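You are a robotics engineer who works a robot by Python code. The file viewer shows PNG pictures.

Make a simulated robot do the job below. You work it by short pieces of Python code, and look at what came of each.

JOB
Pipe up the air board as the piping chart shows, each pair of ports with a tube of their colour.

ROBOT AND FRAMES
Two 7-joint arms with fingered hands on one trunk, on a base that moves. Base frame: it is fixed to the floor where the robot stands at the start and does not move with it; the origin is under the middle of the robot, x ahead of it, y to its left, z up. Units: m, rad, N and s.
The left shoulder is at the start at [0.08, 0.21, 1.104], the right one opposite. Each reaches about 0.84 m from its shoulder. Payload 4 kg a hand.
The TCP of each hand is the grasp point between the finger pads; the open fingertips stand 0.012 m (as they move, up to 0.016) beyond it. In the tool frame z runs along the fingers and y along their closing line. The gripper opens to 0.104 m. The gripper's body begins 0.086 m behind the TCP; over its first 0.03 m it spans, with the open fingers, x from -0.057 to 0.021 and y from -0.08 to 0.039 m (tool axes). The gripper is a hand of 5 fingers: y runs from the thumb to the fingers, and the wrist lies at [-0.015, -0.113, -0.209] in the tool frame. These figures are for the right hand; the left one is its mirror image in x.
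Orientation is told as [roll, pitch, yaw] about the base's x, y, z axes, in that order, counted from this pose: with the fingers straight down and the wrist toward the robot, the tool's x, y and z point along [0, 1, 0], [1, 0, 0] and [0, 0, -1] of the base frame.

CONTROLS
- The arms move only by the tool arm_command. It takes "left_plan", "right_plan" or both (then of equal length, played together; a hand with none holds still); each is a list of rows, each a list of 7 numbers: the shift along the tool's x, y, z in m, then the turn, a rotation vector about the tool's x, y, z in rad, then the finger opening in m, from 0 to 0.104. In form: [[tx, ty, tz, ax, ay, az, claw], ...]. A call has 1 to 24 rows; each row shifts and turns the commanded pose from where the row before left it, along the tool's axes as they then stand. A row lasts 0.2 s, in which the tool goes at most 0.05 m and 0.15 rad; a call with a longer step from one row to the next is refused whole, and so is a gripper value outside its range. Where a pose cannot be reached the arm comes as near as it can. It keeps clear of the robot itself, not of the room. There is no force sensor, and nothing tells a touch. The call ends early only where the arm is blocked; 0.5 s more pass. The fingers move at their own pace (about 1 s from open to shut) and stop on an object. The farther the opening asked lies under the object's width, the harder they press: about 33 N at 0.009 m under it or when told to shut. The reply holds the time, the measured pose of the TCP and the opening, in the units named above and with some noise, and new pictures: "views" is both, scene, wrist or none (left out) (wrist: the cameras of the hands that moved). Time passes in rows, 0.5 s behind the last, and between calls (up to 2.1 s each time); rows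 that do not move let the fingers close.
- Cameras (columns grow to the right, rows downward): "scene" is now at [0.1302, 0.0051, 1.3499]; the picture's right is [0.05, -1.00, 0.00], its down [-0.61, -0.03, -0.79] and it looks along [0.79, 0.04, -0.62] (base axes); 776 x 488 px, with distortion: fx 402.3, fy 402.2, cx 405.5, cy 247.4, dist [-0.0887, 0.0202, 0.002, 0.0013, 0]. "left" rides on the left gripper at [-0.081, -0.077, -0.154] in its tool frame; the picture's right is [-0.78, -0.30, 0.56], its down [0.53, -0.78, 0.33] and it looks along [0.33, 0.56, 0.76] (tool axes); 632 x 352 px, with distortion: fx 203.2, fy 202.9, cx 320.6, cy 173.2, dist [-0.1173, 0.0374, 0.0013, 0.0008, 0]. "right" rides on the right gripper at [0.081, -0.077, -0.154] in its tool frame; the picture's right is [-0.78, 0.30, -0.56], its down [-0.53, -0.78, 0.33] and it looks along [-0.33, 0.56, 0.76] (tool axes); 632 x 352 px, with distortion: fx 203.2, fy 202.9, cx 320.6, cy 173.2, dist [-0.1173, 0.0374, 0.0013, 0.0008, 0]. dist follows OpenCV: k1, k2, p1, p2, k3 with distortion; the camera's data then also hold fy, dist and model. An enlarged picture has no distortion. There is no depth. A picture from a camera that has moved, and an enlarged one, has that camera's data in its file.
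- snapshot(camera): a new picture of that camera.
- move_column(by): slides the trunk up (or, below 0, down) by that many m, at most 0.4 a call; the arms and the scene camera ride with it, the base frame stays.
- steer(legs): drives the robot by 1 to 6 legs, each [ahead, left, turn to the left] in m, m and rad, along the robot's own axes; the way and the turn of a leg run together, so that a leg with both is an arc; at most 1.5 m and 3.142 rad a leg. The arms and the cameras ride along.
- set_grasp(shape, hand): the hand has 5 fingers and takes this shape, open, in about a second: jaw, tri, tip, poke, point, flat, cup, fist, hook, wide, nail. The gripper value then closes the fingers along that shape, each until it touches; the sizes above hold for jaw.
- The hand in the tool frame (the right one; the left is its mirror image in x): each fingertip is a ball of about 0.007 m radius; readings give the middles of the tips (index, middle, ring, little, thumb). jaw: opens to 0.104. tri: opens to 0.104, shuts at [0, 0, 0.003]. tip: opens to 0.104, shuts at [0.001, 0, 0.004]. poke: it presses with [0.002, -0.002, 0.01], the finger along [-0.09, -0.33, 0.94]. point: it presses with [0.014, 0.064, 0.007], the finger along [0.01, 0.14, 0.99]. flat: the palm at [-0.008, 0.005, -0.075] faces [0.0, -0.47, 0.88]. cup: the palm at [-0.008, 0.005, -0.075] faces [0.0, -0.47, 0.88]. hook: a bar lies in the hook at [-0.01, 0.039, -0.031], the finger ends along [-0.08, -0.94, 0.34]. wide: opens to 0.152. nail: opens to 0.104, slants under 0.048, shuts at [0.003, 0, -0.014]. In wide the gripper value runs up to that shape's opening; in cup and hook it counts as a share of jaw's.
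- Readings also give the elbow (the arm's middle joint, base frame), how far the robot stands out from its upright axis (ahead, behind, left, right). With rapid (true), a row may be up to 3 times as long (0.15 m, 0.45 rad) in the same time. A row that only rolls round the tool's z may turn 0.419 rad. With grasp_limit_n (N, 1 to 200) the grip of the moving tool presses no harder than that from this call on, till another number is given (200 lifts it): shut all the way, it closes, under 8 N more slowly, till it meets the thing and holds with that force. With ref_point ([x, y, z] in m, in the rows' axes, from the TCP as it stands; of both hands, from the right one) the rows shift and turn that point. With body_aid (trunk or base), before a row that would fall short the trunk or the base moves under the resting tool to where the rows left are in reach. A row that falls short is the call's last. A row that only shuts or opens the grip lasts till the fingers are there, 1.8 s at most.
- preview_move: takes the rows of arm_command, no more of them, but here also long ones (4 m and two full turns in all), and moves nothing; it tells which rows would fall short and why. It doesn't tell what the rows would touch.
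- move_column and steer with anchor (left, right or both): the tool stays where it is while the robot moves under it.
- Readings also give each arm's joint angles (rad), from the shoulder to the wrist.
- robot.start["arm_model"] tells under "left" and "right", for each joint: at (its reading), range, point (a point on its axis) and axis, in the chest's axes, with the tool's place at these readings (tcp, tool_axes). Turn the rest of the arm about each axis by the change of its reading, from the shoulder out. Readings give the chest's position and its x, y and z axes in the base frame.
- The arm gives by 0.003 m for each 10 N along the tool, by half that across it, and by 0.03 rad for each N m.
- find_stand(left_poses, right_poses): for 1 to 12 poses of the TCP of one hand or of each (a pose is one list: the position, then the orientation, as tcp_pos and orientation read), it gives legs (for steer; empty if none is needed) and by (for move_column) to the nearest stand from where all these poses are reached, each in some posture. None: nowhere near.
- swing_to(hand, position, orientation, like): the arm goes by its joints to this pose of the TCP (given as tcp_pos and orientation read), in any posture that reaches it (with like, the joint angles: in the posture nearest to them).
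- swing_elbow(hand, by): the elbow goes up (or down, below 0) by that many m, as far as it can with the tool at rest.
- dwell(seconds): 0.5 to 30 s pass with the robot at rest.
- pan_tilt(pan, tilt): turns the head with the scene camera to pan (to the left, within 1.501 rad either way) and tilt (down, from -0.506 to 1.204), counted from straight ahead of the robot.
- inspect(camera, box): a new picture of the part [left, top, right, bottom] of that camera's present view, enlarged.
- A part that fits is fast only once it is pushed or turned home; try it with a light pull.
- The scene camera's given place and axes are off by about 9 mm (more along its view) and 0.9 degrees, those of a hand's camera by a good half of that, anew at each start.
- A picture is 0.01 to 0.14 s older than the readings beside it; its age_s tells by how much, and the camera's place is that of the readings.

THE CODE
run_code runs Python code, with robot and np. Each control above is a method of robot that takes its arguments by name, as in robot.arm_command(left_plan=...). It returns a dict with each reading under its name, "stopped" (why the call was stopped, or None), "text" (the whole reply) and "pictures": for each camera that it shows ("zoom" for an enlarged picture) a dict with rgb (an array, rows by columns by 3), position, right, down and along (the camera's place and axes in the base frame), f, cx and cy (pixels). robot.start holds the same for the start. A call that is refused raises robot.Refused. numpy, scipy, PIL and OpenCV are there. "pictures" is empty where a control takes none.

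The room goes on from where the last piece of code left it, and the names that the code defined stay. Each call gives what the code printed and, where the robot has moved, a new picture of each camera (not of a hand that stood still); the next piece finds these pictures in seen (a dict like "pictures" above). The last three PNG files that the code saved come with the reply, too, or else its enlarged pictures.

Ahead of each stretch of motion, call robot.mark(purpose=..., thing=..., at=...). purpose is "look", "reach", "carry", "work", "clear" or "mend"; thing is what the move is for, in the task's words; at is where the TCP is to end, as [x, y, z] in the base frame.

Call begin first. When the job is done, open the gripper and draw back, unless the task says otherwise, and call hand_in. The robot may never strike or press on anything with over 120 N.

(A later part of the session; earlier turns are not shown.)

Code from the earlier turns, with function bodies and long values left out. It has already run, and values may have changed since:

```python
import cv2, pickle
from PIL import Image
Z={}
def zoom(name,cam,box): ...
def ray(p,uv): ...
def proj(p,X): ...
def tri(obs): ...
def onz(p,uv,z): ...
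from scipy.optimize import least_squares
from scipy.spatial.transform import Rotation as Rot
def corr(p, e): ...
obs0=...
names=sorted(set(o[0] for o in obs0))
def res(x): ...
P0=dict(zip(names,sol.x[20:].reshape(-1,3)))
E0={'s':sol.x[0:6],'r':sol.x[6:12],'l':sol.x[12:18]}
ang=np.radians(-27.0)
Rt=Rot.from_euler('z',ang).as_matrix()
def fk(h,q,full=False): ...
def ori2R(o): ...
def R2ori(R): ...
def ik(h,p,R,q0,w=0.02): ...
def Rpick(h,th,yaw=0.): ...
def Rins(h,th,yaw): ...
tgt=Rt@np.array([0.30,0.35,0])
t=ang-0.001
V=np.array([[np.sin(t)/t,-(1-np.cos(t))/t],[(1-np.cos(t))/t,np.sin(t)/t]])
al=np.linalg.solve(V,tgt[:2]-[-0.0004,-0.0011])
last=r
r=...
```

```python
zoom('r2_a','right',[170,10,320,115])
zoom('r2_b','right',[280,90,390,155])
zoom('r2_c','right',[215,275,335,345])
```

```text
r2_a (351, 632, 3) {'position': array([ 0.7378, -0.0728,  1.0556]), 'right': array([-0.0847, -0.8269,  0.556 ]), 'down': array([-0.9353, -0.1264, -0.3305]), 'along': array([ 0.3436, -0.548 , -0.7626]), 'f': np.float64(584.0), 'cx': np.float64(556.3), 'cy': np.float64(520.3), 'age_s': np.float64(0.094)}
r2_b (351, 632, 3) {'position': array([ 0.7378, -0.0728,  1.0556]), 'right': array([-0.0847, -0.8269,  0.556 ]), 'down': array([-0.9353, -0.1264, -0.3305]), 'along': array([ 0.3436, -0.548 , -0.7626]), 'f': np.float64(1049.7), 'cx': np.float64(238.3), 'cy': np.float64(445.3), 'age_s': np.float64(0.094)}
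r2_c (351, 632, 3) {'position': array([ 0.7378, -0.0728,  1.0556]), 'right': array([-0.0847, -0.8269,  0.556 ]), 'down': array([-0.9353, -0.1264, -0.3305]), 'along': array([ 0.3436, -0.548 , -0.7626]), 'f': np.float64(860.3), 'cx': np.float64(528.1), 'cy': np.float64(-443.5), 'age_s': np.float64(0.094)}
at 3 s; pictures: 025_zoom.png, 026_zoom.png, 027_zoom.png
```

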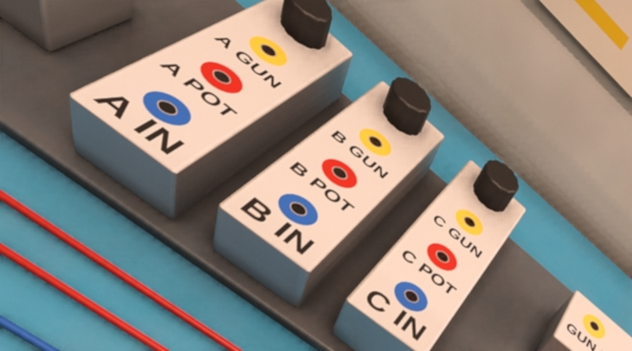

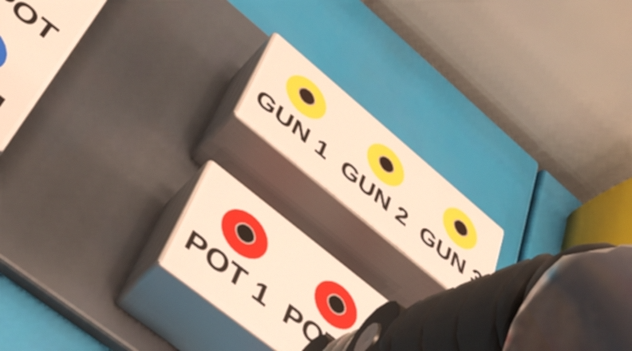

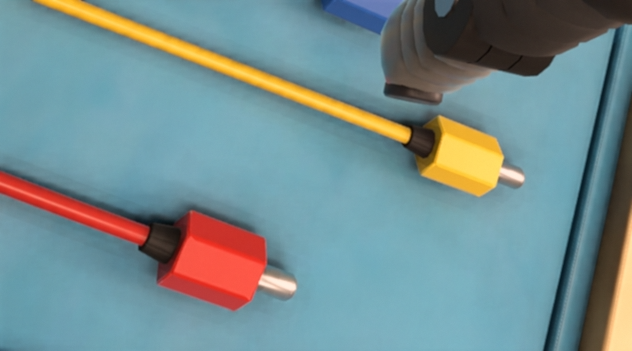

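```python
from scipy import ndimage as ndi
def refine(p,uv,rad=None):
    im=p['rgb'].astype(float);u,v=uv
    R=int(rad or 22)
    u0,v0=int(round(u)),int(round(v))
    x0,y0=max(0,u0-R),max(0,v0-R)
    sub=im[y0:v0+R+1,x0:u0+R+1].max(2)
    c=sub[v0-y0-1:v0-y0+2,u0-x0-1:u0-x0+2].min()
    hi=np.percentile(sub,70);thr=(c+hi)/2
    lab,n=ndi.label(sub<thr);l=lab[v0-y0,u0-x0]
    if l==0: return None
    m=ndi.binary_dilation(lab==l,iterations=1)
    w=np.clip((thr+(hi-thr)*.5-sub)/((hi-c)*.5),0,1)*m
    yy,xx=np.indices(sub.shape)
    return (float((w*xx).sum()/w.sum()+x0),float((w*yy).sum()/w.sum()+y0))
obs1=[('AIR1','s2_a',(172,200)),('AIR2','s2_a',(299,203)),('AIR3','s2_a',(427,206)),
('AGUN','s2_b',(169,163)),('APOT','s2_b',(157,254)),('AIN','s2_b',(144,354)),
('BGUN','s2_b',(375,169)),('BPOT','s2_b',(372,260)),('BIN','s2_b',(369,360)),
('CGUN','s2_b',(582,174)),('CPOT','s2_b',(588,266)),('CIN','s2_b',(595,367)),
('GUN1','s2_c',(370,159)),('GUN2','s2_c',(498,162)),('GUN3','s2_c',(625,166)),
('AIR1','l2_a',(175,239)),('AIR2','l2_a',(271,176)),('AIR3','l2_a',(374,108)),
('AGUN','l2_b',(136,144)),('APOT','l2_b',(184,201)),('AIN','l2_b',(240,267)),
('BGUN','l2_b',(274,48)),('BPOT','l2_b',(337,102)),('BIN','l2_b',(411,166)),
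('CGUN','l2_c',(260,96)),('CPOT','l2_c',(343,147)),('CIN','l2_c',(442,206)),
('AGUN','r2_a',(268,51)),('APOT','r2_a',(222,77)),('AIN','r2_a',(167,108)),
('BGUN','r2_a',(375,142)),('BPOT','r2_a',(339,173)),('BIN','r2_a',(298,209)),
('CGUN','r2_a',(469,222)),('CPOT','r2_a',(442,257)),('CIN','r2_a',(411,296)),
('GUN1','r2_b',(307,96)),('GUN2','r2_b',(386,164)),('GUN3','r2_b',(461,228)),('POT1','r2_b',(245,233)),('POT2','r2_b',(336,304))]
OBS=[]
for n,k,uv in [o for o in obs0 if o[0][0]!='p']+obs1:
    q=refine(Z[k],uv,rad=int(max(6,Z[k]['f']*0.007/np.linalg.norm(P0[n]-Z[k]['position']))))
    if q is None or np.hypot(q[0]-uv[0],q[1]-uv[1])>2: print('bad',n,k,uv,q);q=uv
    OBS.append((n,k,q))
PN=[n for n in names if n[0]!='p']
def shotkey(k): return (k[0],)+tuple(np.round(Z[k]['position'],4))+tuple(np.round(Z[k]['along'],4))
def bundle(OBS,Xi,verbose=True,sp=0.0006,sr=0.0015):
    nm=sorted(set(o[0] for o in OBS));shots=sorted(set(shotkey(o[1]) for o in OBS));ks=sorted(set(o[1] for o in OBS))
    ns=len(shots)
    byk={k:([nm.index(o[0]) for o in OBS if o[1]==k],np.array([o[2] for o in OBS if o[1]==k])) for k in ks}
    isport=np.array([n in PN for n in nm])
    def res(x):
        E={'s':x[0:6],'r':x[6:12],'l':x[12:18]};zp=x[18];D=x[19:19+6*ns].reshape(-1,6);X=x[19+6*ns:].reshape(-1,3)
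        r=[]
        for k in ks:
            C=corr(Z[k],E[k[0]]+D[shots.index(shotkey(k))]);i,uv=byk[k]
            r.append(((proj(C,X[i])-uv)/0.5).ravel())
        for k,s in (('s',1),('r',.6),('l',.6)):
            r+= [E[k][:3]/(0.005*s),E[k][3:]/(0.009*s)]
        r+=[(D[:,:3]/sp).ravel(),(D[:,3:]/sr).ravel(),(X[isport,2]-zp)/0.0002]
        return np.concatenate(r)
    s=least_squares(res,np.r_[E0['s'],E0['r'],E0['l'],.8,np.zeros(6*ns),np.array([Xi[n] for n in nm]).ravel()],x_scale=0.001,loss='soft_l1',f_scale=2.)
    x=s.x;cov=np.linalg.inv(s.jac.T@s.jac);sd=np.sqrt(np.diag(cov))
    if verbose:
        print('cost',s.cost,'n',len(s.fun));print(x[:18].reshape(3,6));print(sd[:18].reshape(3,6));print('zp',x[18],sd[18]);print(x[19:19+6*ns].reshape(-1,6))
    return {'s':x[0:6],'r':x[6:12],'l':x[12:18]},dict(zip(nm,x[19+6*ns:].reshape(-1,3))),dict(zip(shots,x[19:19+6*ns].reshape(-1,6)))
E,P,DS=bundle(OBS,P0)
for n in PN: print(n,Rt.T@P[n])
```

```text
bad AIR1 l_1 (208, 84) None
bad GUN3 r_1 (433, 294) None
cost 25.202979564111416 n 230
[[ 0.0032 -0.0084  0.0158  0.0153  0.0069  0.0084]
 [-0.0018 -0.0015  0.0014  0.0065 -0.0024  0.0009]
 [-0.0009  0.0026 -0.0027 -0.0038 -0.0028 -0.003 ]]
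[[0.0026 0.0025 0.0027 0.0021 0.0028 0.0023]
 [0.0022 0.0019 0.0021 0.0023 0.0022 0.0023]
 [0.0023 0.0023 0.0023 0.0026 0.0024 0.0028]]
zp 0.803389782743933 0.0025958668460571636
[[-0.      0.0001  0.     -0.0003 -0.0007  0.0003]
 [-0.     -0.     -0.0001  0.0001  0.0005 -0.0006]
 [-0.0001 -0.     -0.0002  0.0009  0.     -0.0002]
 [ 0.     -0.0001  0.0003 -0.0004 -0.0002  0.0003]
 [ 0.     -0.0001  0.0001 -0.      0.0001  0.    ]
 [ 0.     -0.      0.0001  0.0004  0.0001  0.0002]]
AGUN [1.0303 0.4322 0.8034]
AIN [0.9458 0.4321 0.8033]
AIR1 [0.9969 0.605  0.8034]
AIR2 [0.9968 0.5628 0.8034]
AIR3 [0.9969 0.5206 0.8034]
APOT [0.988  0.4322 0.8034]
BGUN [1.0303 0.3639 0.8034]
BIN [0.9458 0.3638 0.8034]
BPOT [0.9881 0.3639 0.8034]
CGUN [1.0304 0.2956 0.8034]
CIN [0.9459 0.2955 0.8034]
CPOT [0.9881 0.2956 0.8034]
GUN1 [1.0326 0.1911 0.8034]
GUN2 [1.0327 0.1488 0.8034]
GUN3 [1.0329 0.1065 0.8033]
POT1 [0.9521 0.191  0.8034]
POT2 [0.9521 0.1488 0.8034]
POT3 [0.9523 0.1066 0.8034]
at 3 s; pictures: none, as the robot has not moved
```

```python
robot.mark(purpose='look',thing='tubes and air board',at=[float(x) for x in last['right_tcp_pos']])
r=robot.pan_tilt(pan=0.0,tilt=0.92)
robot.mark(purpose='reach',thing='yellow tube',at=[float(x) for x in last['right_tcp_pos']])
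r=robot.set_grasp(shape='tip',hand='right')
r=robot.set_grasp(shape='tip',hand='left')
print(r['text']);last=r
```

```text
t: 6.2
left_tcp_pos: [1.0338, 0.1032, 0.9554]
left_orientation: [0.0, 0.002, -0.467]
left_gripper_width: 0.0978
left_shape: tip
left_fingertips: [[0.0003, 0.0584, 0.0018], [0.0092, -0.0046, -0.0451], [0.0264, -0.0065, -0.0528], [0.0371, -0.0089, -0.0562], [-0.0001, -0.0589, 0.0015]]
left_joint angles: [0.042, 0.922, -0.017, 1.628, 0.031, -1.902, -0.005]
left_elbow: [0.8022, 0.2346, 0.9054]
right_tcp_pos: [0.7686, -0.1804, 0.9015]
right_orientation: [0.001, 0.002, -0.468]
right_gripper_width: 0.0988
right_shape: tip
right_fingertips: [[-0.0003, 0.0577, 0.0021], [-0.0085, -0.0041, -0.0468], [-0.0252, -0.0067, -0.0549], [-0.0356, -0.0098, -0.0624], [-0.0002, -0.0604, 0.0022]]
right_joint angles: [-0.105, 0.56, -0.002, 2.079, -0.07, -1.995, 0.058]
right_elbow: [0.5396, -0.0967, 0.8389]
trunk travel left (down, up): [-0.479, 0.361]
robot x, y, heading: [0.4261, 0.1772, -0.468]
stands out: [0.641, 0.27, 0.277, 0.281]
chest position: [0.4321, 0.176, 1.1026]
chest axes: [[0.8923, -0.4515, -0.0027], [0.4515, 0.8923, -0.0001], [0.0025, -0.0011, 1.0]]
head pan, tilt: [0.0, 0.92]
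at 6 s; pictures: scene, right, left
```

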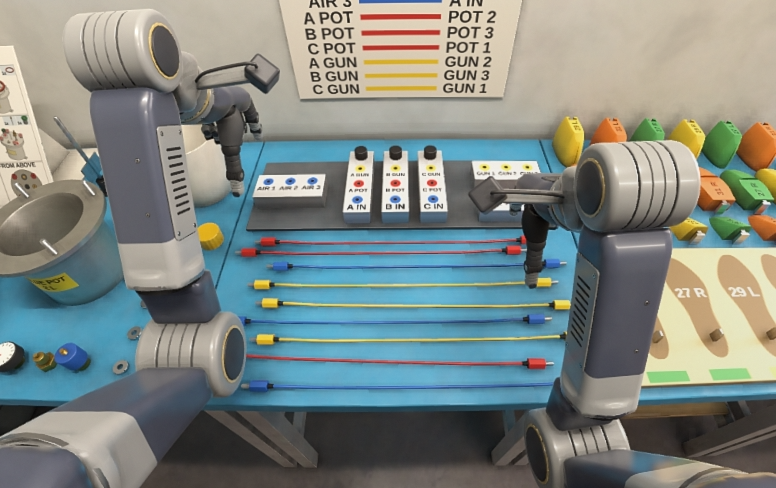

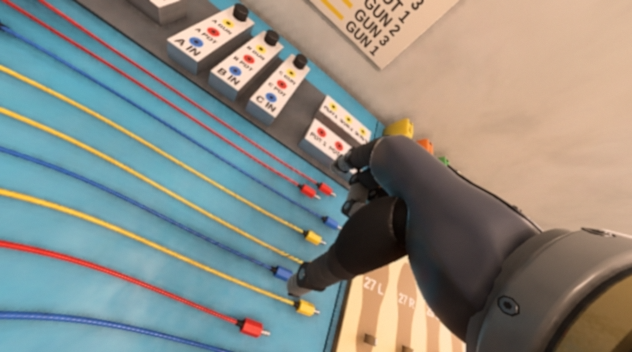

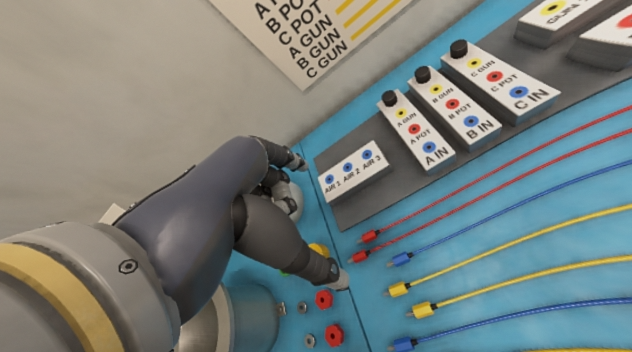

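```python
zoom('s3_l','scene',[228,228,358,309])
zoom('s3_r','scene',[470,250,600,331])
zoom('s3_m','scene',[330,140,460,221])
```

```text
s3_l (487, 776, 3) {'position': array([0.5328, 0.1252, 1.3266]), 'right': array([-0.4522, -0.8919,  0.0001]), 'down': array([-0.7113,  0.3606, -0.6034]), 'along': array([ 0.5381, -0.273 , -0.7974]), 'f': np.float64(2335.6), 'cx': np.float64(1051.9), 'cy': np.float64(119.7), 'age_s': np.float64(0.099)}
s3_r (487, 776, 3) {'position': array([0.5328, 0.1252, 1.3266]), 'right': array([-0.4522, -0.8919,  0.0001]), 'down': array([-0.7113,  0.3606, -0.6034]), 'along': array([ 0.5381, -0.273 , -0.7974]), 'f': np.float64(2327.5), 'cx': np.float64(-373.8), 'cy': np.float64(-10.1), 'age_s': np.float64(0.09)}
s3_m (487, 776, 3) {'position': array([0.5328, 0.1252, 1.3266]), 'right': array([-0.4522, -0.8919,  0.0001]), 'down': array([-0.7113,  0.3606, -0.6034]), 'along': array([ 0.5381, -0.273 , -0.7974]), 'f': np.float64(2377.1), 'cx': np.float64(451.5), 'cy': np.float64(642.9), 'age_s': np.float64(0.105)}
at 9 s; pictures: 032_zoom.png, 033_zoom.png, 034_zoom.png
```

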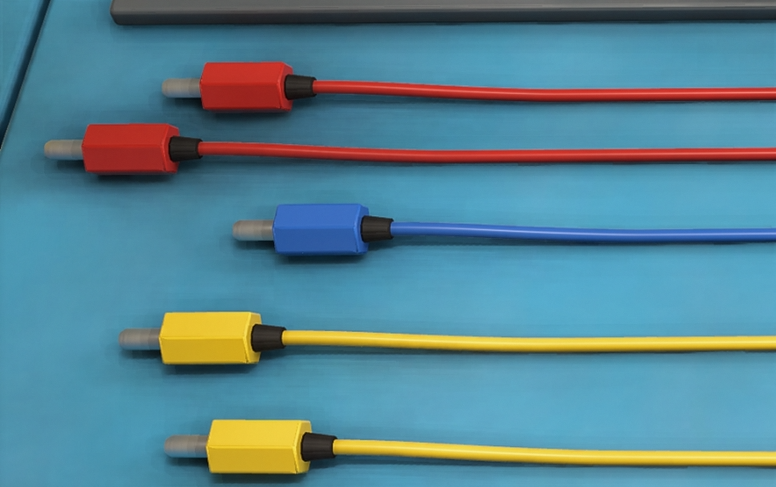

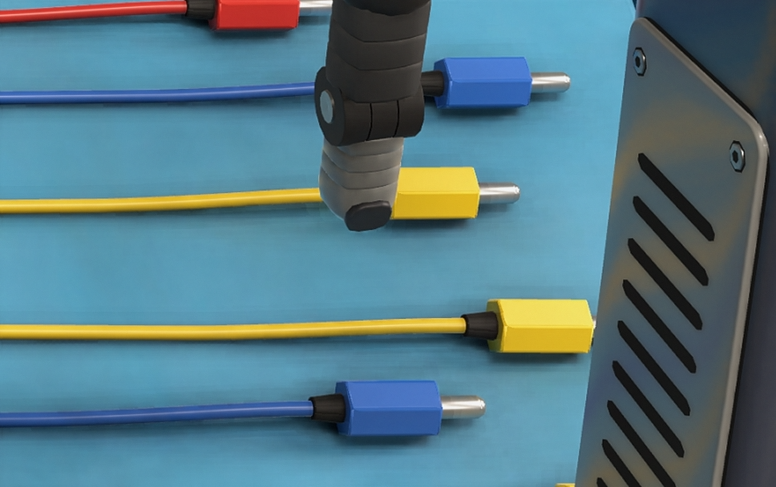

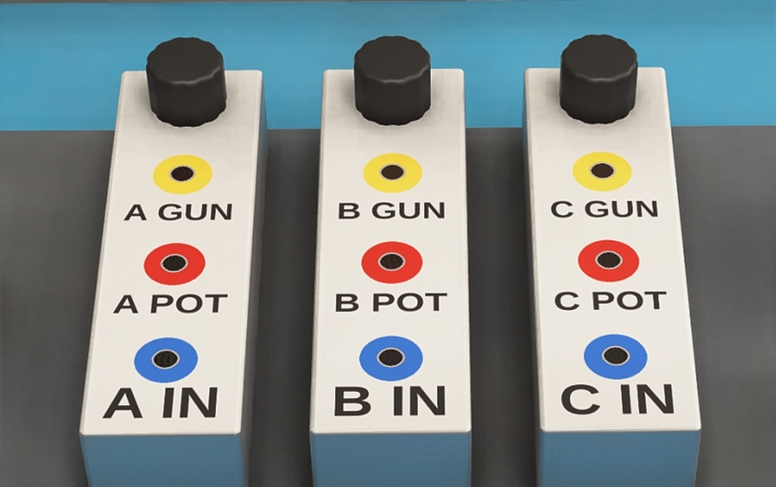

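```python
zoom('l3_p','left',[345,260,465,330])
zoom('r3_p','right',[260,175,380,255])
zoom('r3_q','right',[270,130,410,310])
```

```text
l3_p (351, 632, 3) {'position': array([0.9306, 0.0643, 1.1092]), 'right': array([-0.6161, -0.5578, -0.556 ]), 'down': array([-0.451 ,  0.8287, -0.3316]), 'along': array([ 0.6457,  0.0465, -0.7621]), 'f': np.float64(862.8), 'cx': np.float64(-71.8), 'cy': np.float64(-376.7), 'age_s': np.float64(0.094)}
r3_p (351, 632, 3) {'position': array([ 0.7377, -0.073 ,  1.0556]), 'right': array([-0.0859, -0.8272,  0.5554]), 'down': array([-0.9352, -0.1252, -0.3312]), 'along': array([ 0.3435, -0.5479, -0.7628]), 'f': np.float64(865.2), 'cx': np.float64(318.9), 'cy': np.float64(-7.6), 'age_s': np.float64(0.086)}
r3_q (351, 632, 3) {'position': array([ 0.7377, -0.073 ,  1.0555]), 'right': array([-0.0859, -0.8272,  0.5554]), 'down': array([-0.9352, -0.1253, -0.3312]), 'along': array([ 0.3435, -0.5479, -0.7628]), 'f': np.float64(374.3), 'cx': np.float64(277.5), 'cy': np.float64(81.9), 'age_s': np.float64(0.091)}
at 11 s; pictures: 035_zoom.png, 036_zoom.png, 037_zoom.png
```

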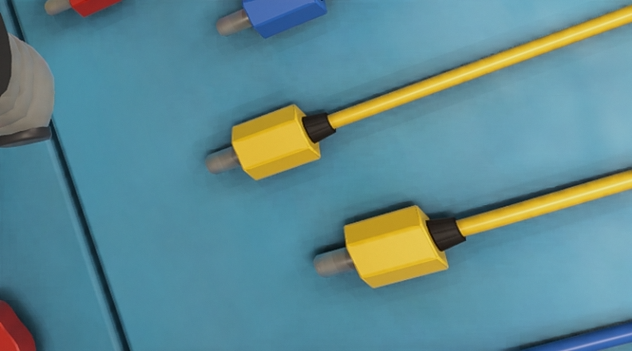

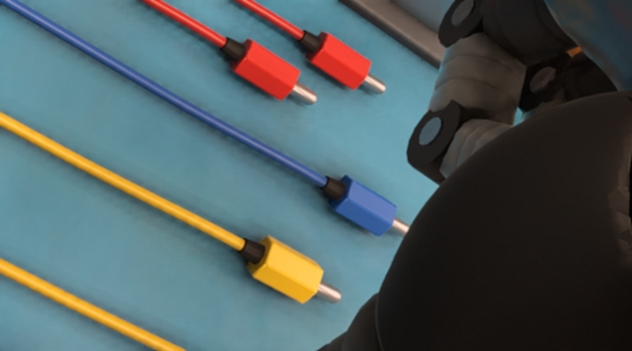

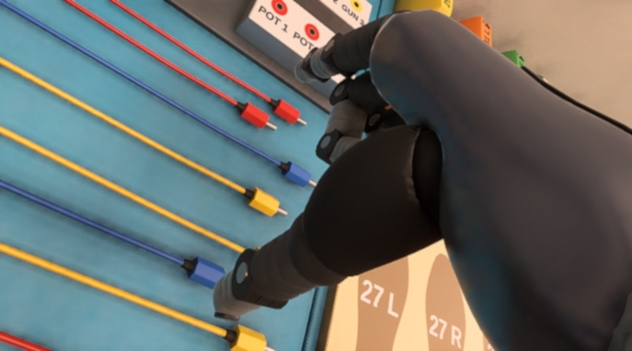

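```python
def cam(k,shot=True):
    p=Z[k] if isinstance(k,str) else k
    c=k[0]
    return corr(p,E[c]+(DS.get(shotkey(k),0) if shot else 0))
def autoports(k,which=None,tol=None,show=False):
    C=cam(k);out=[]
    H,W=Z[k]['rgb'].shape[:2]
    for n in (which or PN):
        d=(P[n]-C['position'])@C['along']
        if d<0.03: continue
        uv=proj(C,P[n]);s=C['f']/d
        if not(8<uv[0]<W-8 and 8<uv[1]<H-8): continue
        q=refine(Z[k],uv,rad=int(max(6,s*0.007)))
        if q is None: continue
        e=np.hypot(*(np.array(q)-uv))/s
        if show: print(k,n,np.round(uv,1),np.round(q,1),round(e,4))
        if e<(tol or 0.0025): out.append((n,k,q))
    return out
OBS+=autoports('s3_m',show=True)+autoports('r3_q',['POT1'],show=True)
ex=[('jL4','s3_l',(284,337)),('jL4','l3_p',(332,122)),('jL5','s3_l',(333,446)),('jL5','l3_p',(462,228)),
    ('tR4','s3_r',(519,193)),('tR4','r3_p',(340,297)),('tL4','s3_l',(120,339)),('tL4','l3_p',(209,163)),('tL5','s3_l',(166,446)),('tL5','l3_p',(317,266))]
E,P,DS=bundle(OBS,P)
for n in sorted(set(o[0] for o in ex)):
    X,e=tri([(cam(k),uv) for m,k,uv in ex if m==n]);print(n,Rt.T@X,e)
C=cam('s3_l')
for nm,uv in [('top of body sil',(205,312)),('bottom',(205,364)),('stem',(140,328)),('stem',(140,350)),('body front',(161,338)),('body back',(255,337)),('tube',(500,338)),('tube',(500,351))]:
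    print(nm,Rt.T@onz(C,uv,0.773))
C=cam('s3_m')
for nm,uv in [('hole',(379,357)),('hole',(403,357)),('ring',(360,357)),('ring',(423,357))]:
    print(nm,Rt.T@onz(C,uv,P['BIN'][2]))
```

```text
s3_m AGUN [182.5 175.9] [181.8 173.2] 0.0009
s3_m AIN [165.9 361.8] [165.1 358.7] 0.001
s3_m APOT [174.5 265.7] [173.8 262.8] 0.0009
s3_m BGUN [392.7 174.6] [392.  171.7] 0.0009
s3_m BIN [391.1 360.3] [390.4 357. ] 0.001
s3_m BPOT [391.9 264.2] [391.2 261.1] 0.001
s3_m CGUN [602.6 173.2] [601.9 170.2] 0.001
s3_m CIN [616.1 358.8] [615.4 355.3] 0.0011
s3_m CPOT [609.1 262.8] [608.4 259.6] 0.001
cost 25.699752007870472 n 254
[[ 0.0038 -0.0077  0.0166  0.0155  0.0068  0.0085]
 [-0.0017 -0.0015  0.0021  0.0065 -0.0024  0.001 ]
 [-0.0005  0.0022 -0.0022 -0.0038 -0.0026 -0.0029]]
[[0.0024 0.0021 0.0024 0.002  0.0025 0.0022]
 [0.0021 0.0018 0.0019 0.0023 0.0021 0.0022]
 [0.0022 0.0021 0.0022 0.0025 0.0024 0.0027]]
zp 0.8029981023112545 0.0023835662884270307
[[-0.      0.0001  0.     -0.0003 -0.0006  0.0003]
 [ 0.     -0.     -0.0001  0.      0.0004 -0.0006]
 [-0.0001  0.     -0.0002  0.0009  0.0001 -0.0002]
 [-0.     -0.0001  0.0003 -0.0004 -0.0003  0.0002]
 [ 0.     -0.0001  0.0001  0.0001  0.0002 -0.0002]
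 [ 0.      0.0002 -0.     -0.0003 -0.      0.0003]
 [-0.     -0.0002  0.      0.0006  0.      0.0001]]
jL4 [0.7871 0.5594 0.7702] [0.0, 0.0]
jL5 [0.7523 0.5392 0.7702] [0.0003, 0.0003]
tL4 [0.7877 0.605  0.7687] [0.0004, 0.0004]
tL5 [0.7534 0.5846 0.769 ] [0.0002, 0.0002]
tR4 [0.7889 0.0954 0.768 ] [0.0003, 0.0003]
top of body sil [0.7937 0.5818 0.773 ]
bottom [0.7767 0.5782 0.773 ]
stem [0.7885 0.5987 0.773 ]
stem [0.7814 0.597  0.773 ]
body front [0.7852 0.5921 0.773 ]
body back [0.7853 0.5663 0.773 ]
tube [0.7844 0.4986 0.773 ]
tube [0.7801 0.4981 0.773 ]
hole [0.9462 0.3669 0.803 ]
hole [0.9461 0.3596 0.803 ]
ring [0.9462 0.3726 0.803 ]
ring [0.9461 0.3535 0.803 ]
at 11 s; pictures: none, as the robot has not moved
```

```python
st=robot.dwell(seconds=0.5) if False else last
def pose(r,h): return np.array(r[h+'_tcp_pos'],float),ori2R(r[h+'_orientation'])
p,R=pose(last,'right')
def intool(C,uv,p,R,ax,val):
    o,d=ray(C,uv);o=R.T@(o-p);d=R.T@d
    return o+d*(val-o[ax])/d[ax]
C=cam('r3_p')
print('cam in tool',R.T@(C['position']-p))
for nm,uv,x in [('mid DIP screw',(430,131),-0.002),('mid DIP edge',(408,155),-0.008),('index? screw',(463,12),0.012),('mid PIP/ring screw',(543,80),-0.018)]:
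    print(nm,intool(C,uv,p,R,0,x))
C=cam('r3_q')
print([proj(C,p+R@np.array(t)) for t in last['right_fingertips']])
zoom('r3_f','right',[320,125,420,225])
zoom('s3_h','scene',[170,55,300,205])
zoom('l3_f','left',[230,130,360,300])
```

```text
cam in tool [ 0.0835 -0.0745 -0.1518]
mid DIP screw [-0.002   0.004  -0.0285]
mid DIP edge [-0.008   0.0052 -0.0143]
index? screw [ 0.012   0.0152 -0.0493]
mid PIP/ring screw [-0.018   0.0222 -0.0389]
[array([309.9932,  72.335 ]), array([363.0907, 157.3675]), array([406.7638, 179.3273]), array([439.967, 196.248]), array([237.9493, 292.5464])]
r3_f (351, 632, 3) {'position': array([ 0.7377, -0.073 ,  1.0556]), 'right': array([-0.0859, -0.8272,  0.5554]), 'down': array([-0.9352, -0.1252, -0.3312]), 'along': array([ 0.3435, -0.5479, -0.7628]), 'f': np.float64(688.3), 'cx': np.float64(142.9), 'cy': np.float64(169.5), 'age_s': np.float64(0.097)}
s3_h (487, 776, 3) {'position': array([0.5328, 0.1252, 1.3266]), 'right': array([-0.4522, -0.8919,  0.0001]), 'down': array([-0.7113,  0.3606, -0.6034]), 'along': array([ 0.5381, -0.273 , -0.7974]), 'f': np.float64(1219.6), 'cx': np.float64(926.3), 'cy': np.float64(617.0), 'age_s': np.float64(0.083)}
l3_f (351, 632, 3) {'position': array([0.9306, 0.0643, 1.1092]), 'right': array([-0.6161, -0.5578, -0.556 ]), 'down': array([-0.451 ,  0.8287, -0.3316]), 'along': array([ 0.6457,  0.0464, -0.7621]), 'f': np.float64(397.2), 'cx': np.float64(370.1), 'cy': np.float64(87.2), 'age_s': np.float64(0.091)}
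at 13 s; pictures: 038_zoom.png, 039_zoom.png, 040_zoom.png
```

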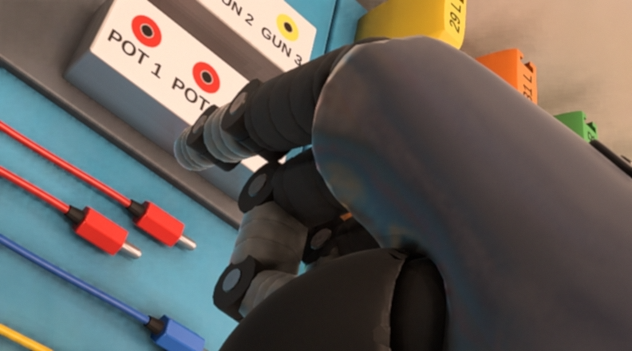

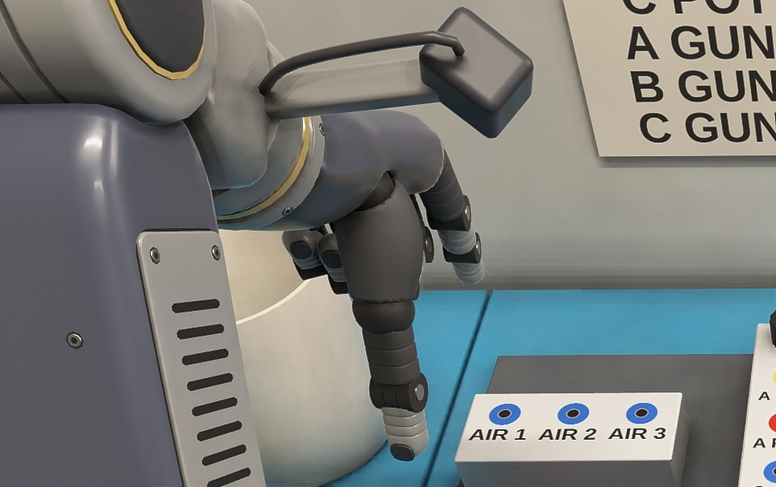

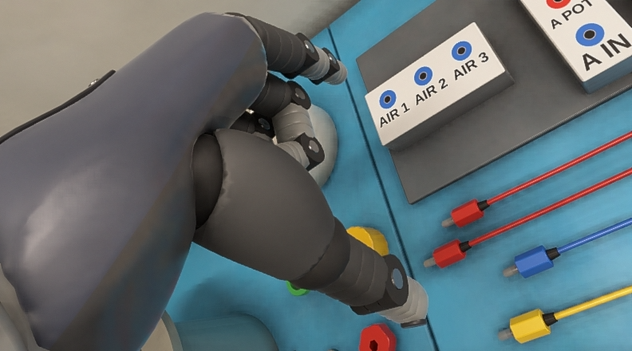

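```python
from scipy.spatial.transform import Slerp
from scipy.interpolate import PchipInterpolator, CubicSpline
TH=np.radians(46)
SG={'right':-1,'left':1}
def W(u,v=None,z=None): return Rt@(np.array([u,v,z],float) if v is not None else np.array(u,float))
def Bn(X): return Rt.T@np.array(X,float)
def RP(h,yaw=0.,th=None): return Rt@Rpick(h,TH if th is None else th,yaw)
def RI(h,yaw,lean=0.,th=None): return Rt@Rot.from_euler('y',lean).as_matrix()@Rins(h,TH if th is None else th,yaw)
def GP(h): return np.array([0.0005*(-SG[h]),0,0.0035])   # pinch point in tool frame
def tcp_for(h,g,R): return np.array(g)-R@GP(h)
def mkpath(p0,R0_,w0,way,n,ease=True):
    # way: list of (fraction, pos, R, width); returns n poses along a smooth curve
    ts=[0]+[w[0] for w in way]
    Pp=PchipInterpolator(ts,np.array([Bn(p0)]+[Bn(w[1]) for w in way]))
    Rl=way[len(way)//2][2]
    rv=PchipInterpolator(ts,np.array([Rot.from_matrix(Rl.T@R).as_rotvec() for R in [R0_]+[w[2] for w in way]]))
    ww=[w0]+[w[3] for w in way]
    s=np.arange(1,n+1)/n
    if ease:
        a=0.2;vm=1/(1-a)
        s=np.where(s<a,vm*s*s/(2*a),np.where(s>1-a,1-vm*(1-s)**2/(2*a),vm*(s-a/2)))
    return [(W(Pp(x)),Rl@Rot.from_rotvec(rv(x)).as_matrix(),float(np.interp(x,ts,ww))) for x in s]
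def torows(p,R,poses):
    rows=[]
    for q,S_,w in poses:
        rows.append([float(x) for x in np.r_[R.T@(q-p),Rot.from_matrix(R.T@S_).as_rotvec(),w]]);p,R=q,S_
    return rows
def okrows(rows):
    a=np.array(rows);return np.linalg.norm(a[:,:3],axis=1).max()<0.049 and np.linalg.norm(a[:,3:6],axis=1).max()<0.148
WID={'left':0.104,'right':0.104}
def plan(ways,nmin=3,ease=True,start=None):
    for n in range(nmin,49):
        out={}
        for h,way in ways.items():
            p,R=(start or {}).get(h) or pose(last,h)
            out[h+'_plan']=torows(p,R,mkpath(p,R,WID[h],way,n,ease))
        if all(okrows(r) for r in out.values()): return out
def show(r):
    print('t',r['t'],'stopped',r['stopped'])
    for h in ('left','right'):
        p,R=pose(r,h);print(h,'pinch',Bn(p+R@GP(h)),'ori',np.degrees(R2ori(Rt.T@R)).round(1),'w',r[h+'_gripper_width'],'q',r[h+'_joint angles'],'tips',r[h+'_fingertips'][0],r[h+'_fingertips'][4])
    print('chest',Bn(r['chest position']))
def go(pl,**kw):
    global last
    r=robot.arm_command(**pl,**kw);last=r
    for h in ('left','right'):
        if h+'_plan' in pl: WID[h]=pl[h+'_plan'][-1][6]
    show(r)
    if r['stopped']: print(r['text'])
    return r
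def L(x): return [round(float(a),4) for a in x]
G={'left':W(0.7873,0.579,0.7695),'right':W(0.7885,0.1215,0.7695)}
ways={h:[(0.6,tcp_for(h,G[h]+W(0,SG[h]*0.0,0.085),RP(h,th=TH*.75)),RP(h,th=TH*.75),0.04),(1.0,tcp_for(h,G[h]+[0,0,0.025],RP(h)),RP(h),0.026)] for h in G}
pl=plan(ways,nmin=9);print(len(pl['left_plan']))
print(robot.preview_move(**pl)['text'])
```

```text
10
every row is in reach
left fingertips at the last pose, as now bent (base frame): [[1.015, 0.131, 0.797], [0.947, 0.133, 0.837], [0.947, 0.139, 0.854], [0.947, 0.143, 0.866], [0.91, 0.185, 0.796]]
right fingertips at the last pose, as now bent (base frame): [[0.809, -0.275, 0.796], [0.767, -0.221, 0.836], [0.762, -0.225, 0.853], [0.759, -0.226, 0.866], [0.704, -0.222, 0.796]]
at 16 s; pictures: scene
```

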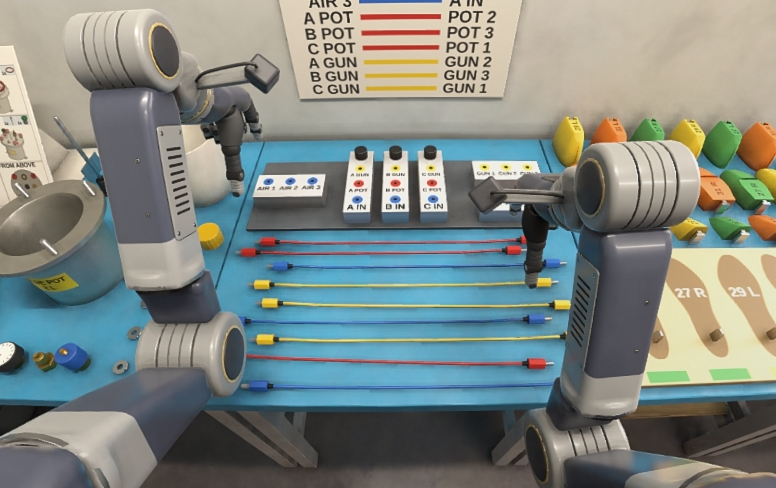

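```python
CH=np.array(last['chest position']);CA=np.array(last['chest axes']).T
print(Bn(CH))
def ikw(h,p,R,q0,dz=0,du=0):
    return ik(h,CA.T@(p-CH-W(du,0,dz)),CA.T@R,q0)
for dz in (0,-0.05):
  print('dz',dz)
  for h,lst in (('left',['CGUN','BGUN','AGUN','CPOT','AIR1','AIR2']),('right',['GUN1','GUN2','GUN3','AIN'])):
    for n in lst:
        o=[]
        for yaw in (0,20,45,70,90):
            R=RI(h,np.radians(yaw));q,e1,e2=ikw(h,tcp_for(h,P[n]+[0,0,0.014],R),R,np.array(last[h+'_joint angles']),dz)
            o.append('%d: e%.3f el%.2f q6 %.2f q7 %.2f'%(yaw,e1,q[3],q[5],q[6]))
        print(h,n,' | '.join(o))
```

```text
[0.3051 0.353  1.1026]
dz 0
left CGUN 0: e0.000 el0.57 q6 -0.85 q7 0.14 | 20: e0.000 el0.83 q6 -0.76 q7 0.80 | 45: e0.000 el0.83 q6 -0.91 q7 1.71 | 70: e0.000 el0.41 q6 -1.20 q7 2.38 | 90: e0.018 el0.05 q6 -1.29 q7 2.71
left BGUN 0: e0.000 el0.65 q6 -0.97 q7 0.03 | 20: e0.000 el0.94 q6 -0.84 q7 0.62 | 45: e0.000 el1.00 q6 -0.90 q7 1.48 | 70: e0.000 el0.75 q6 -1.21 q7 2.18 | 90: e0.000 el0.07 q6 -1.32 q7 2.67
left AGUN 0: e0.000 el0.66 q6 -1.07 q7 -0.08 | 20: e0.000 el0.99 q6 -0.92 q7 0.44 | 45: e0.000 el1.11 q6 -0.89 q7 1.26 | 70: e0.000 el0.94 q6 -1.17 q7 2.01 | 90: e0.000 el0.56 q6 -1.41 q7 2.45
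left CPOT 0: e0.000 el0.88 q6 -0.96 q7 0.25 | 20: e0.000 el1.08 q6 -0.86 q7 0.86 | 45: e0.000 el1.06 q6 -1.01 q7 1.69 | 70: e0.000 el0.73 q6 -1.34 q7 2.30 | 90: e0.003 el0.05 q6 -1.41 q7 2.75
left AIR1 0: e0.000 el0.62 q6 -1.32 q7 -0.34 | 20: e0.000 el1.04 q6 -1.16 q7 0.06 | 45: e0.000 el1.30 q6 -0.96 q7 0.71 | 70: e0.000 el1.31 q6 -1.03 q7 1.51 | 90: e0.000 el1.14 q6 -1.30 q7 2.03
left AIR2 0: e0.000 el0.74 q6 -1.30 q7 -0.26 | 20: e0.000 el1.11 q6 -1.12 q7 0.16 | 45: e0.000 el1.33 q6 -0.95 q7 0.85 | 70: e0.000 el1.30 q6 -1.09 q7 1.63 | 90: e0.000 el1.09 q6 -1.37 q7 2.11
right GUN1 0: e0.000 el0.55 q6 -1.16 q7 -0.25 | 20: e0.000 el0.96 q6 -1.01 q7 0.22 | 45: e0.000 el1.16 q6 -0.88 q7 0.97 | 70: e0.000 el1.08 q6 -1.07 q7 1.78 | 90: e0.000 el0.80 q6 -1.34 q7 2.26
right GUN2 0: e0.000 el0.45 q6 -1.18 q7 -0.33 | 20: e0.000 el0.92 q6 -1.04 q7 0.12 | 45: e0.000 el1.16 q6 -0.89 q7 0.84 | 70: e0.000 el1.12 q6 -1.02 q7 1.66 | 90: e0.000 el0.88 q6 -1.30 q7 2.17
right GUN3 0: e0.000 el0.28 q6 -1.16 q7 -0.42 | 20: e0.000 el0.85 q6 -1.07 q7 0.03 | 45: e0.000 el1.13 q6 -0.89 q7 0.71 | 70: e0.000 el1.14 q6 -0.97 q7 1.54 | 90: e0.000 el0.93 q6 -1.24 q7 2.08
right AIN 0: e0.000 el1.11 q6 -1.01 q7 0.36 | 20: e0.000 el1.25 q6 -0.92 q7 0.97 | 45: e0.000 el1.20 q6 -1.10 q7 1.74 | 70: e0.000 el0.87 q6 -1.44 q7 2.30 | 90: e0.000 el0.29 q6 -1.58 q7 2.72
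dz -0.05
left CGUN 0: e0.000 el0.66 q6 -0.96 q7 0.23 | 20: e0.000 el0.91 q6 -0.89 q7 0.83 | 45: e0.000 el0.91 q6 -1.02 q7 1.63 | 70: e0.000 el0.53 q6 -1.29 q7 2.26 | 90: e0.013 el0.05 q6 -1.36 q7 2.65
left BGUN 0: e0.000 el0.74 q6 -1.08 q7 0.13 | 20: e0.000 el1.02 q6 -0.97 q7 0.66 | 45: e0.000 el1.08 q6 -1.02 q7 1.42 | 70: e0.000 el0.83 q6 -1.30 q7 2.08 | 90: e0.000 el0.28 q6 -1.45 q7 2.54
left AGUN 0: e0.000 el0.75 q6 -1.17 q7 0.01 | 20: e0.000 el1.06 q6 -1.04 q7 0.50 | 45: e0.000 el1.18 q6 -1.02 q7 1.22 | 70: e0.000 el1.02 q6 -1.27 q7 1.91 | 90: e0.000 el0.65 q6 -1.49 q7 2.35
left CPOT 0: e0.000 el0.96 q6 -1.08 q7 0.33 | 20: e0.000 el1.15 q6 -0.99 q7 0.88 | 45: e0.000 el1.13 q6 -1.13 q7 1.62 | 70: e0.000 el0.81 q6 -1.42 q7 2.20 | 90: e0.000 el0.16 q6 -1.51 q7 2.65
left AIR1 0: e0.000 el0.71 q6 -1.41 q7 -0.24 | 20: e0.000 el1.11 q6 -1.27 q7 0.14 | 45: e0.000 el1.37 q6 -1.10 q7 0.73 | 70: e0.000 el1.38 q6 -1.16 q7 1.44 | 90: e0.000 el1.21 q6 -1.40 q7 1.93
left AIR2 0: e0.000 el0.82 q6 -1.39 q7 -0.16 | 20: e0.000 el1.18 q6 -1.24 q7 0.23 | 45: e0.000 el1.39 q6 -1.09 q7 0.85 | 70: e0.000 el1.36 q6 -1.21 q7 1.55 | 90: e0.000 el1.16 q6 -1.46 q7 2.01
right GUN1 0: e0.000 el0.65 q6 -1.25 q7 -0.15 | 20: e0.000 el1.03 q6 -1.12 q7 0.29 | 45: e0.000 el1.23 q6 -1.02 q7 0.97 | 70: e0.000 el1.15 q6 -1.18 q7 1.69 | 90: e0.000 el0.88 q6 -1.43 q7 2.15
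right GUN2 0: e0.000 el0.56 q6 -1.27 q7 -0.22 | 20: e0.000 el0.99 q6 -1.15 q7 0.20 | 45: e0.000 el1.23 q6 -1.02 q7 0.85 | 70: e0.000 el1.19 q6 -1.14 q7 1.58 | 90: e0.000 el0.96 q6 -1.38 q7 2.06
right GUN3 0: e0.000 el0.42 q6 -1.27 q7 -0.31 | 20: e0.000 el0.92 q6 -1.18 q7 0.11 | 45: e0.000 el1.20 q6 -1.03 q7 0.73 | 70: e0.000 el1.20 q6 -1.09 q7 1.47 | 90: e0.000 el1.01 q6 -1.33 q7 1.98
right AIN 0: e0.000 el1.17 q6 -1.13 q7 0.43 | 20: e0.000 el1.32 q6 -1.06 q7 0.97 | 45: e0.000 el1.26 q6 -1.22 q7 1.66 | 70: e0.000 el0.95 q6 -1.52 q7 2.19 | 90: e0.000 el0.43 q6 -1.67 q7 2.60
at 16 s; pictures: none, as the robot has not moved
```

```python
robot.mark(purpose='reach',thing='yellow tube (both plugs)',at=L(ways['right'][-1][1]))
r=go(pl)
NZ=[0]
def look(c,X,half=0.03,name=None):
    # enlarged picture round the point(s) X
    full=robot.snapshot(camera=c)['pictures'][c]
    C=corr(full,E[c[0]]);X=np.atleast_2d(X)
    uv=np.atleast_2d(proj(C,X));d=np.linalg.norm(X.mean(0)-C['position']);m=half*C['f']/d
    H,Wd=full['rgb'].shape[:2]
    cu,cv_=(uv.min(0)+uv.max(0))/2;hw,hh=(uv.max(0)-uv.min(0))/2+m
    hh=max(hh,hw*H/Wd,H/12);hw=hh*Wd/H
    cu=np.clip(cu,hw,Wd-hw);cv_=np.clip(cv_,hh,H-hh)
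    box=[int(max(0,round(cu-hw))),int(max(0,round(cv_-hh))),int(min(Wd,round(cu+hw))),int(min(H,round(cv_+hh)))]
    NZ[0]+=1;k=name or '%s_%d'%(c[0],NZ[0]+100)
    Z[k]=robot.inspect(camera=c,box=box)['pictures']['zoom']
    return k
kl=look('left',[G['left'],G['left']+[0,0,.025]],0.025);kr=look('right',[G['right'],G['right']+[0,0,.025]],0.025)
print(kl,kr)
```

```text
t 19.2 stopped None
left pinch [0.7881 0.5796 0.7948] ori [45.9  0.2 -0.3] w 0.0262 q [0.042, 0.283, -0.536, 1.768, -0.771, -1.604, 0.017] tips [0.0001, 0.0198, 0.004] [-0.0006, -0.0193, 0.0035]
right pinch [0.7885 0.1225 0.7939] ori [-45.8   0.1  -0.1] w 0.0237 q [-0.066, 0.258, -0.38, 1.768, -0.801, -1.566, -0.007] tips [-0.0006, 0.0198, 0.0043] [0.0002, -0.0218, 0.0036]
chest [0.3041 0.3523 1.1041]
l_101 r_102
at 19 s; pictures: scene, right, left, 045_zoom.png, 047_zoom.png
```

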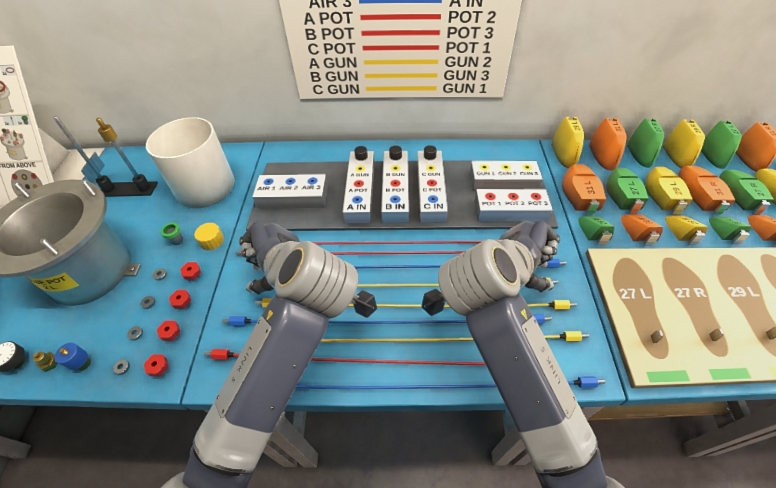

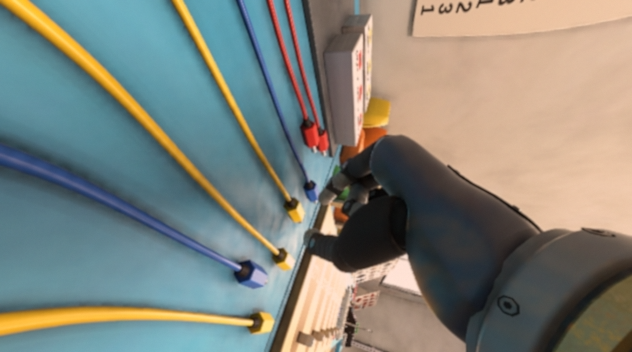

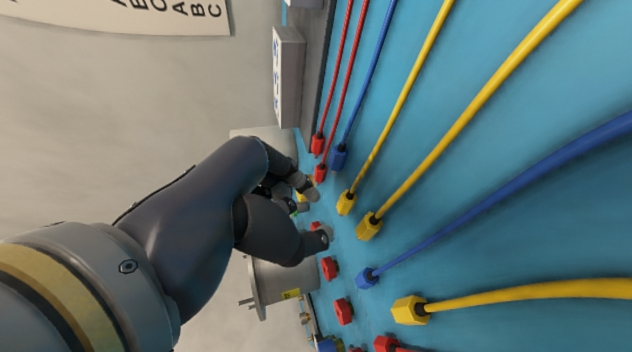

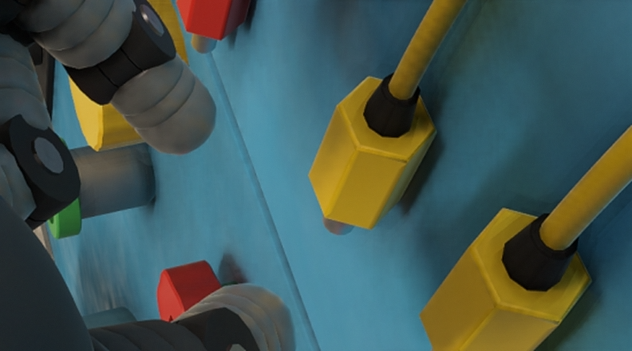

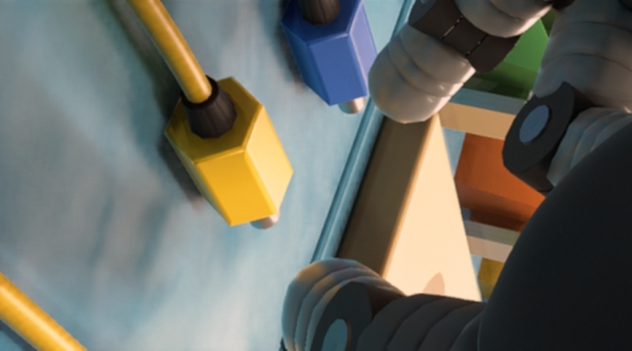

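```python
k1=look('scene',[P['AIR1'],P['AIR3']],0.02);k2=look('scene',[P['POT3'],P['GUN1']],0.02)
OBS+=autoports(k1)+autoports(k2)
def hexv(c,a,roll,rc,ref=np.array([0,0,1.])):
    e1=np.cross(a,ref);e1/=np.linalg.norm(e1);e2=np.cross(e1,a)
    return np.array([c+rc*(np.cos(roll+i*np.pi/3)*e1+np.sin(roll+i*np.pi/3)*e2) for i in range(6)])
def fithex(k,back,front,x0):
    C=cam(k)
    def f(x):
        c=W(x[:3]);a=W(np.sin(x[3]),x0[7]*np.cos(x[3]),0)
        b=proj(C,hexv(c,a,x[4],x[5]));fr=proj(C,hexv(c+a*0.025,a,x[4],x[5]))
        r=[b[np.argmin(np.linalg.norm(b-p,axis=1))]-p for p in back]+[fr[np.argmin(np.linalg.norm(fr-p,axis=1))]-p for p in front]
        return np.r_[np.ravel(r),(x[1]-x0[1])/0.0005]
    best=min((least_squares(f,np.r_[x0[:4],ro,0.0078],x_scale=[.001,.001,.001,.01,.01,.001]) for ro in (0,.35,.7)),key=lambda s:s.cost)
    print(k,best.x,best.cost)
fithex(kl,[(368,76),(336,106),(359,151),(406,163),(436,131)],[(308,175),(325,218),(370,229)],[0.7873,0.567,0.769,0,0,0,0,1])
fithex(kr,[(231,77),(261,106),(243,149),(196,162),(165,131)],[(293,172),(278,213),(231,226)],[0.7885,0.1335,0.769,0,0,0,0,-1])
def draw(k,pts,fn,lines=(),scale=1):
    im=np.ascontiguousarray(Z[k]['rgb']).copy();C=cam(k)
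    if scale!=1: im=cv2.resize(im,None,fx=scale,fy=scale,interpolation=cv2.INTER_CUBIC)
    T=lambda X:tuple(int(round(((c+.5)*scale-.5)*16)) for c in proj(C,X))
    for X,rad,col in pts:
        d=np.linalg.norm(X-C['position']);cv2.circle(im,T(X),int(max(1.5,rad*C['f']/d*scale)*16),col,1,cv2.LINE_AA,4)
    for A,B_,col in lines: cv2.line(im,T(A),T(B_),col,1,cv2.LINE_AA,4)
    if fn: Image.fromarray(im).save(fn)
    return im
def tips(h,r=None):
    r=r or last;p,R=pose(r,h);return [p+R@np.array(r[h+'_fingertips'][i]) for i in (0,4)]
for h,k in (('left',kl),('right',kr)):
    draw(k,[(t,0.007,(255,0,0)) for t in tips(h)]+[(G[h],0,(0,255,0))],'o_%s.png'%h)
```

```text
l_101 [0.7883 0.5675 0.7716 0.037  1.0804 0.008 ] 16.773148666885653
r_102 [ 0.7886  0.133   0.7664  0.0284 -0.0064  0.0078] 12.67521854779182
at 19 s; pictures: o_left.png, o_right.png
```

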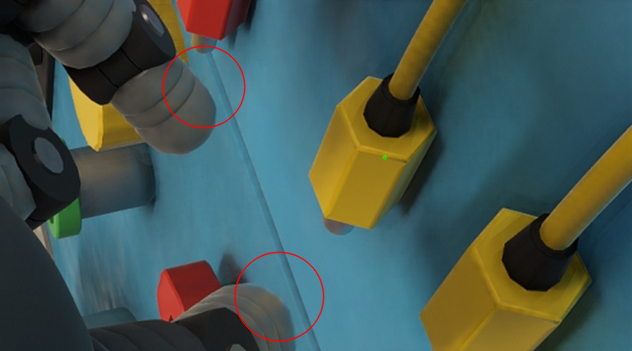

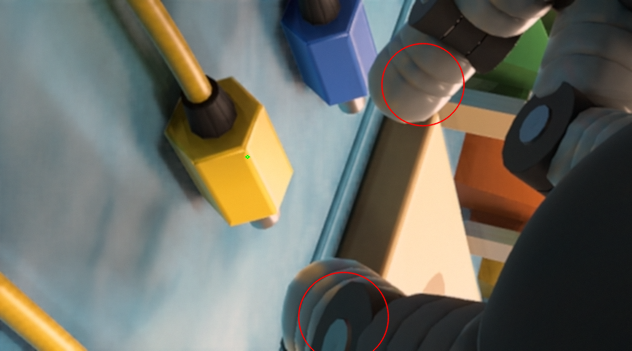

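```python
rs=robot.snapshot(camera='left');print(rs.keys())
r=robot.dwell(seconds=0.5);last=r;show(r)
kl2=look('left',tips('left'),0.015);kr2=look('right',tips('right'),0.015)
for h,k in (('left',kl2),('right',kr2)):
    draw(k,[(t,0.007,(255,0,0)) for t in tips(h)],'o_%s.png'%h,scale=1.5)
    print(k,[proj(cam(k),t) for t in tips(h)])
```

```text
dict_keys(['stopped', 'text', 'taken', 'pictures'])
t 19.7 stopped None
left pinch [0.7883 0.5796 0.795 ] ori [45.9  0.2 -0.3] w 0.0262 q [0.04, 0.283, -0.536, 1.768, -0.77, -1.604, 0.017] tips [0.0001, 0.0198, 0.004] [-0.0006, -0.0193, 0.0035]
right pinch [0.7885 0.1225 0.7939] ori [-45.8   0.1  -0.1] w 0.0237 q [-0.066, 0.258, -0.38, 1.768, -0.801, -1.566, -0.007] tips [-0.0006, 0.0198, 0.0043] [0.0002, -0.0218, 0.0036]
chest [0.3041 0.3523 1.1041]
l_105 [array([280.7825,  79.5858]), array([346.6834, 262.9996])]
r_106 [array([349.5481,  74.8631]), array([284.072 , 266.5254])]
at 20 s; pictures: scene, o_left.png, o_right.png
```

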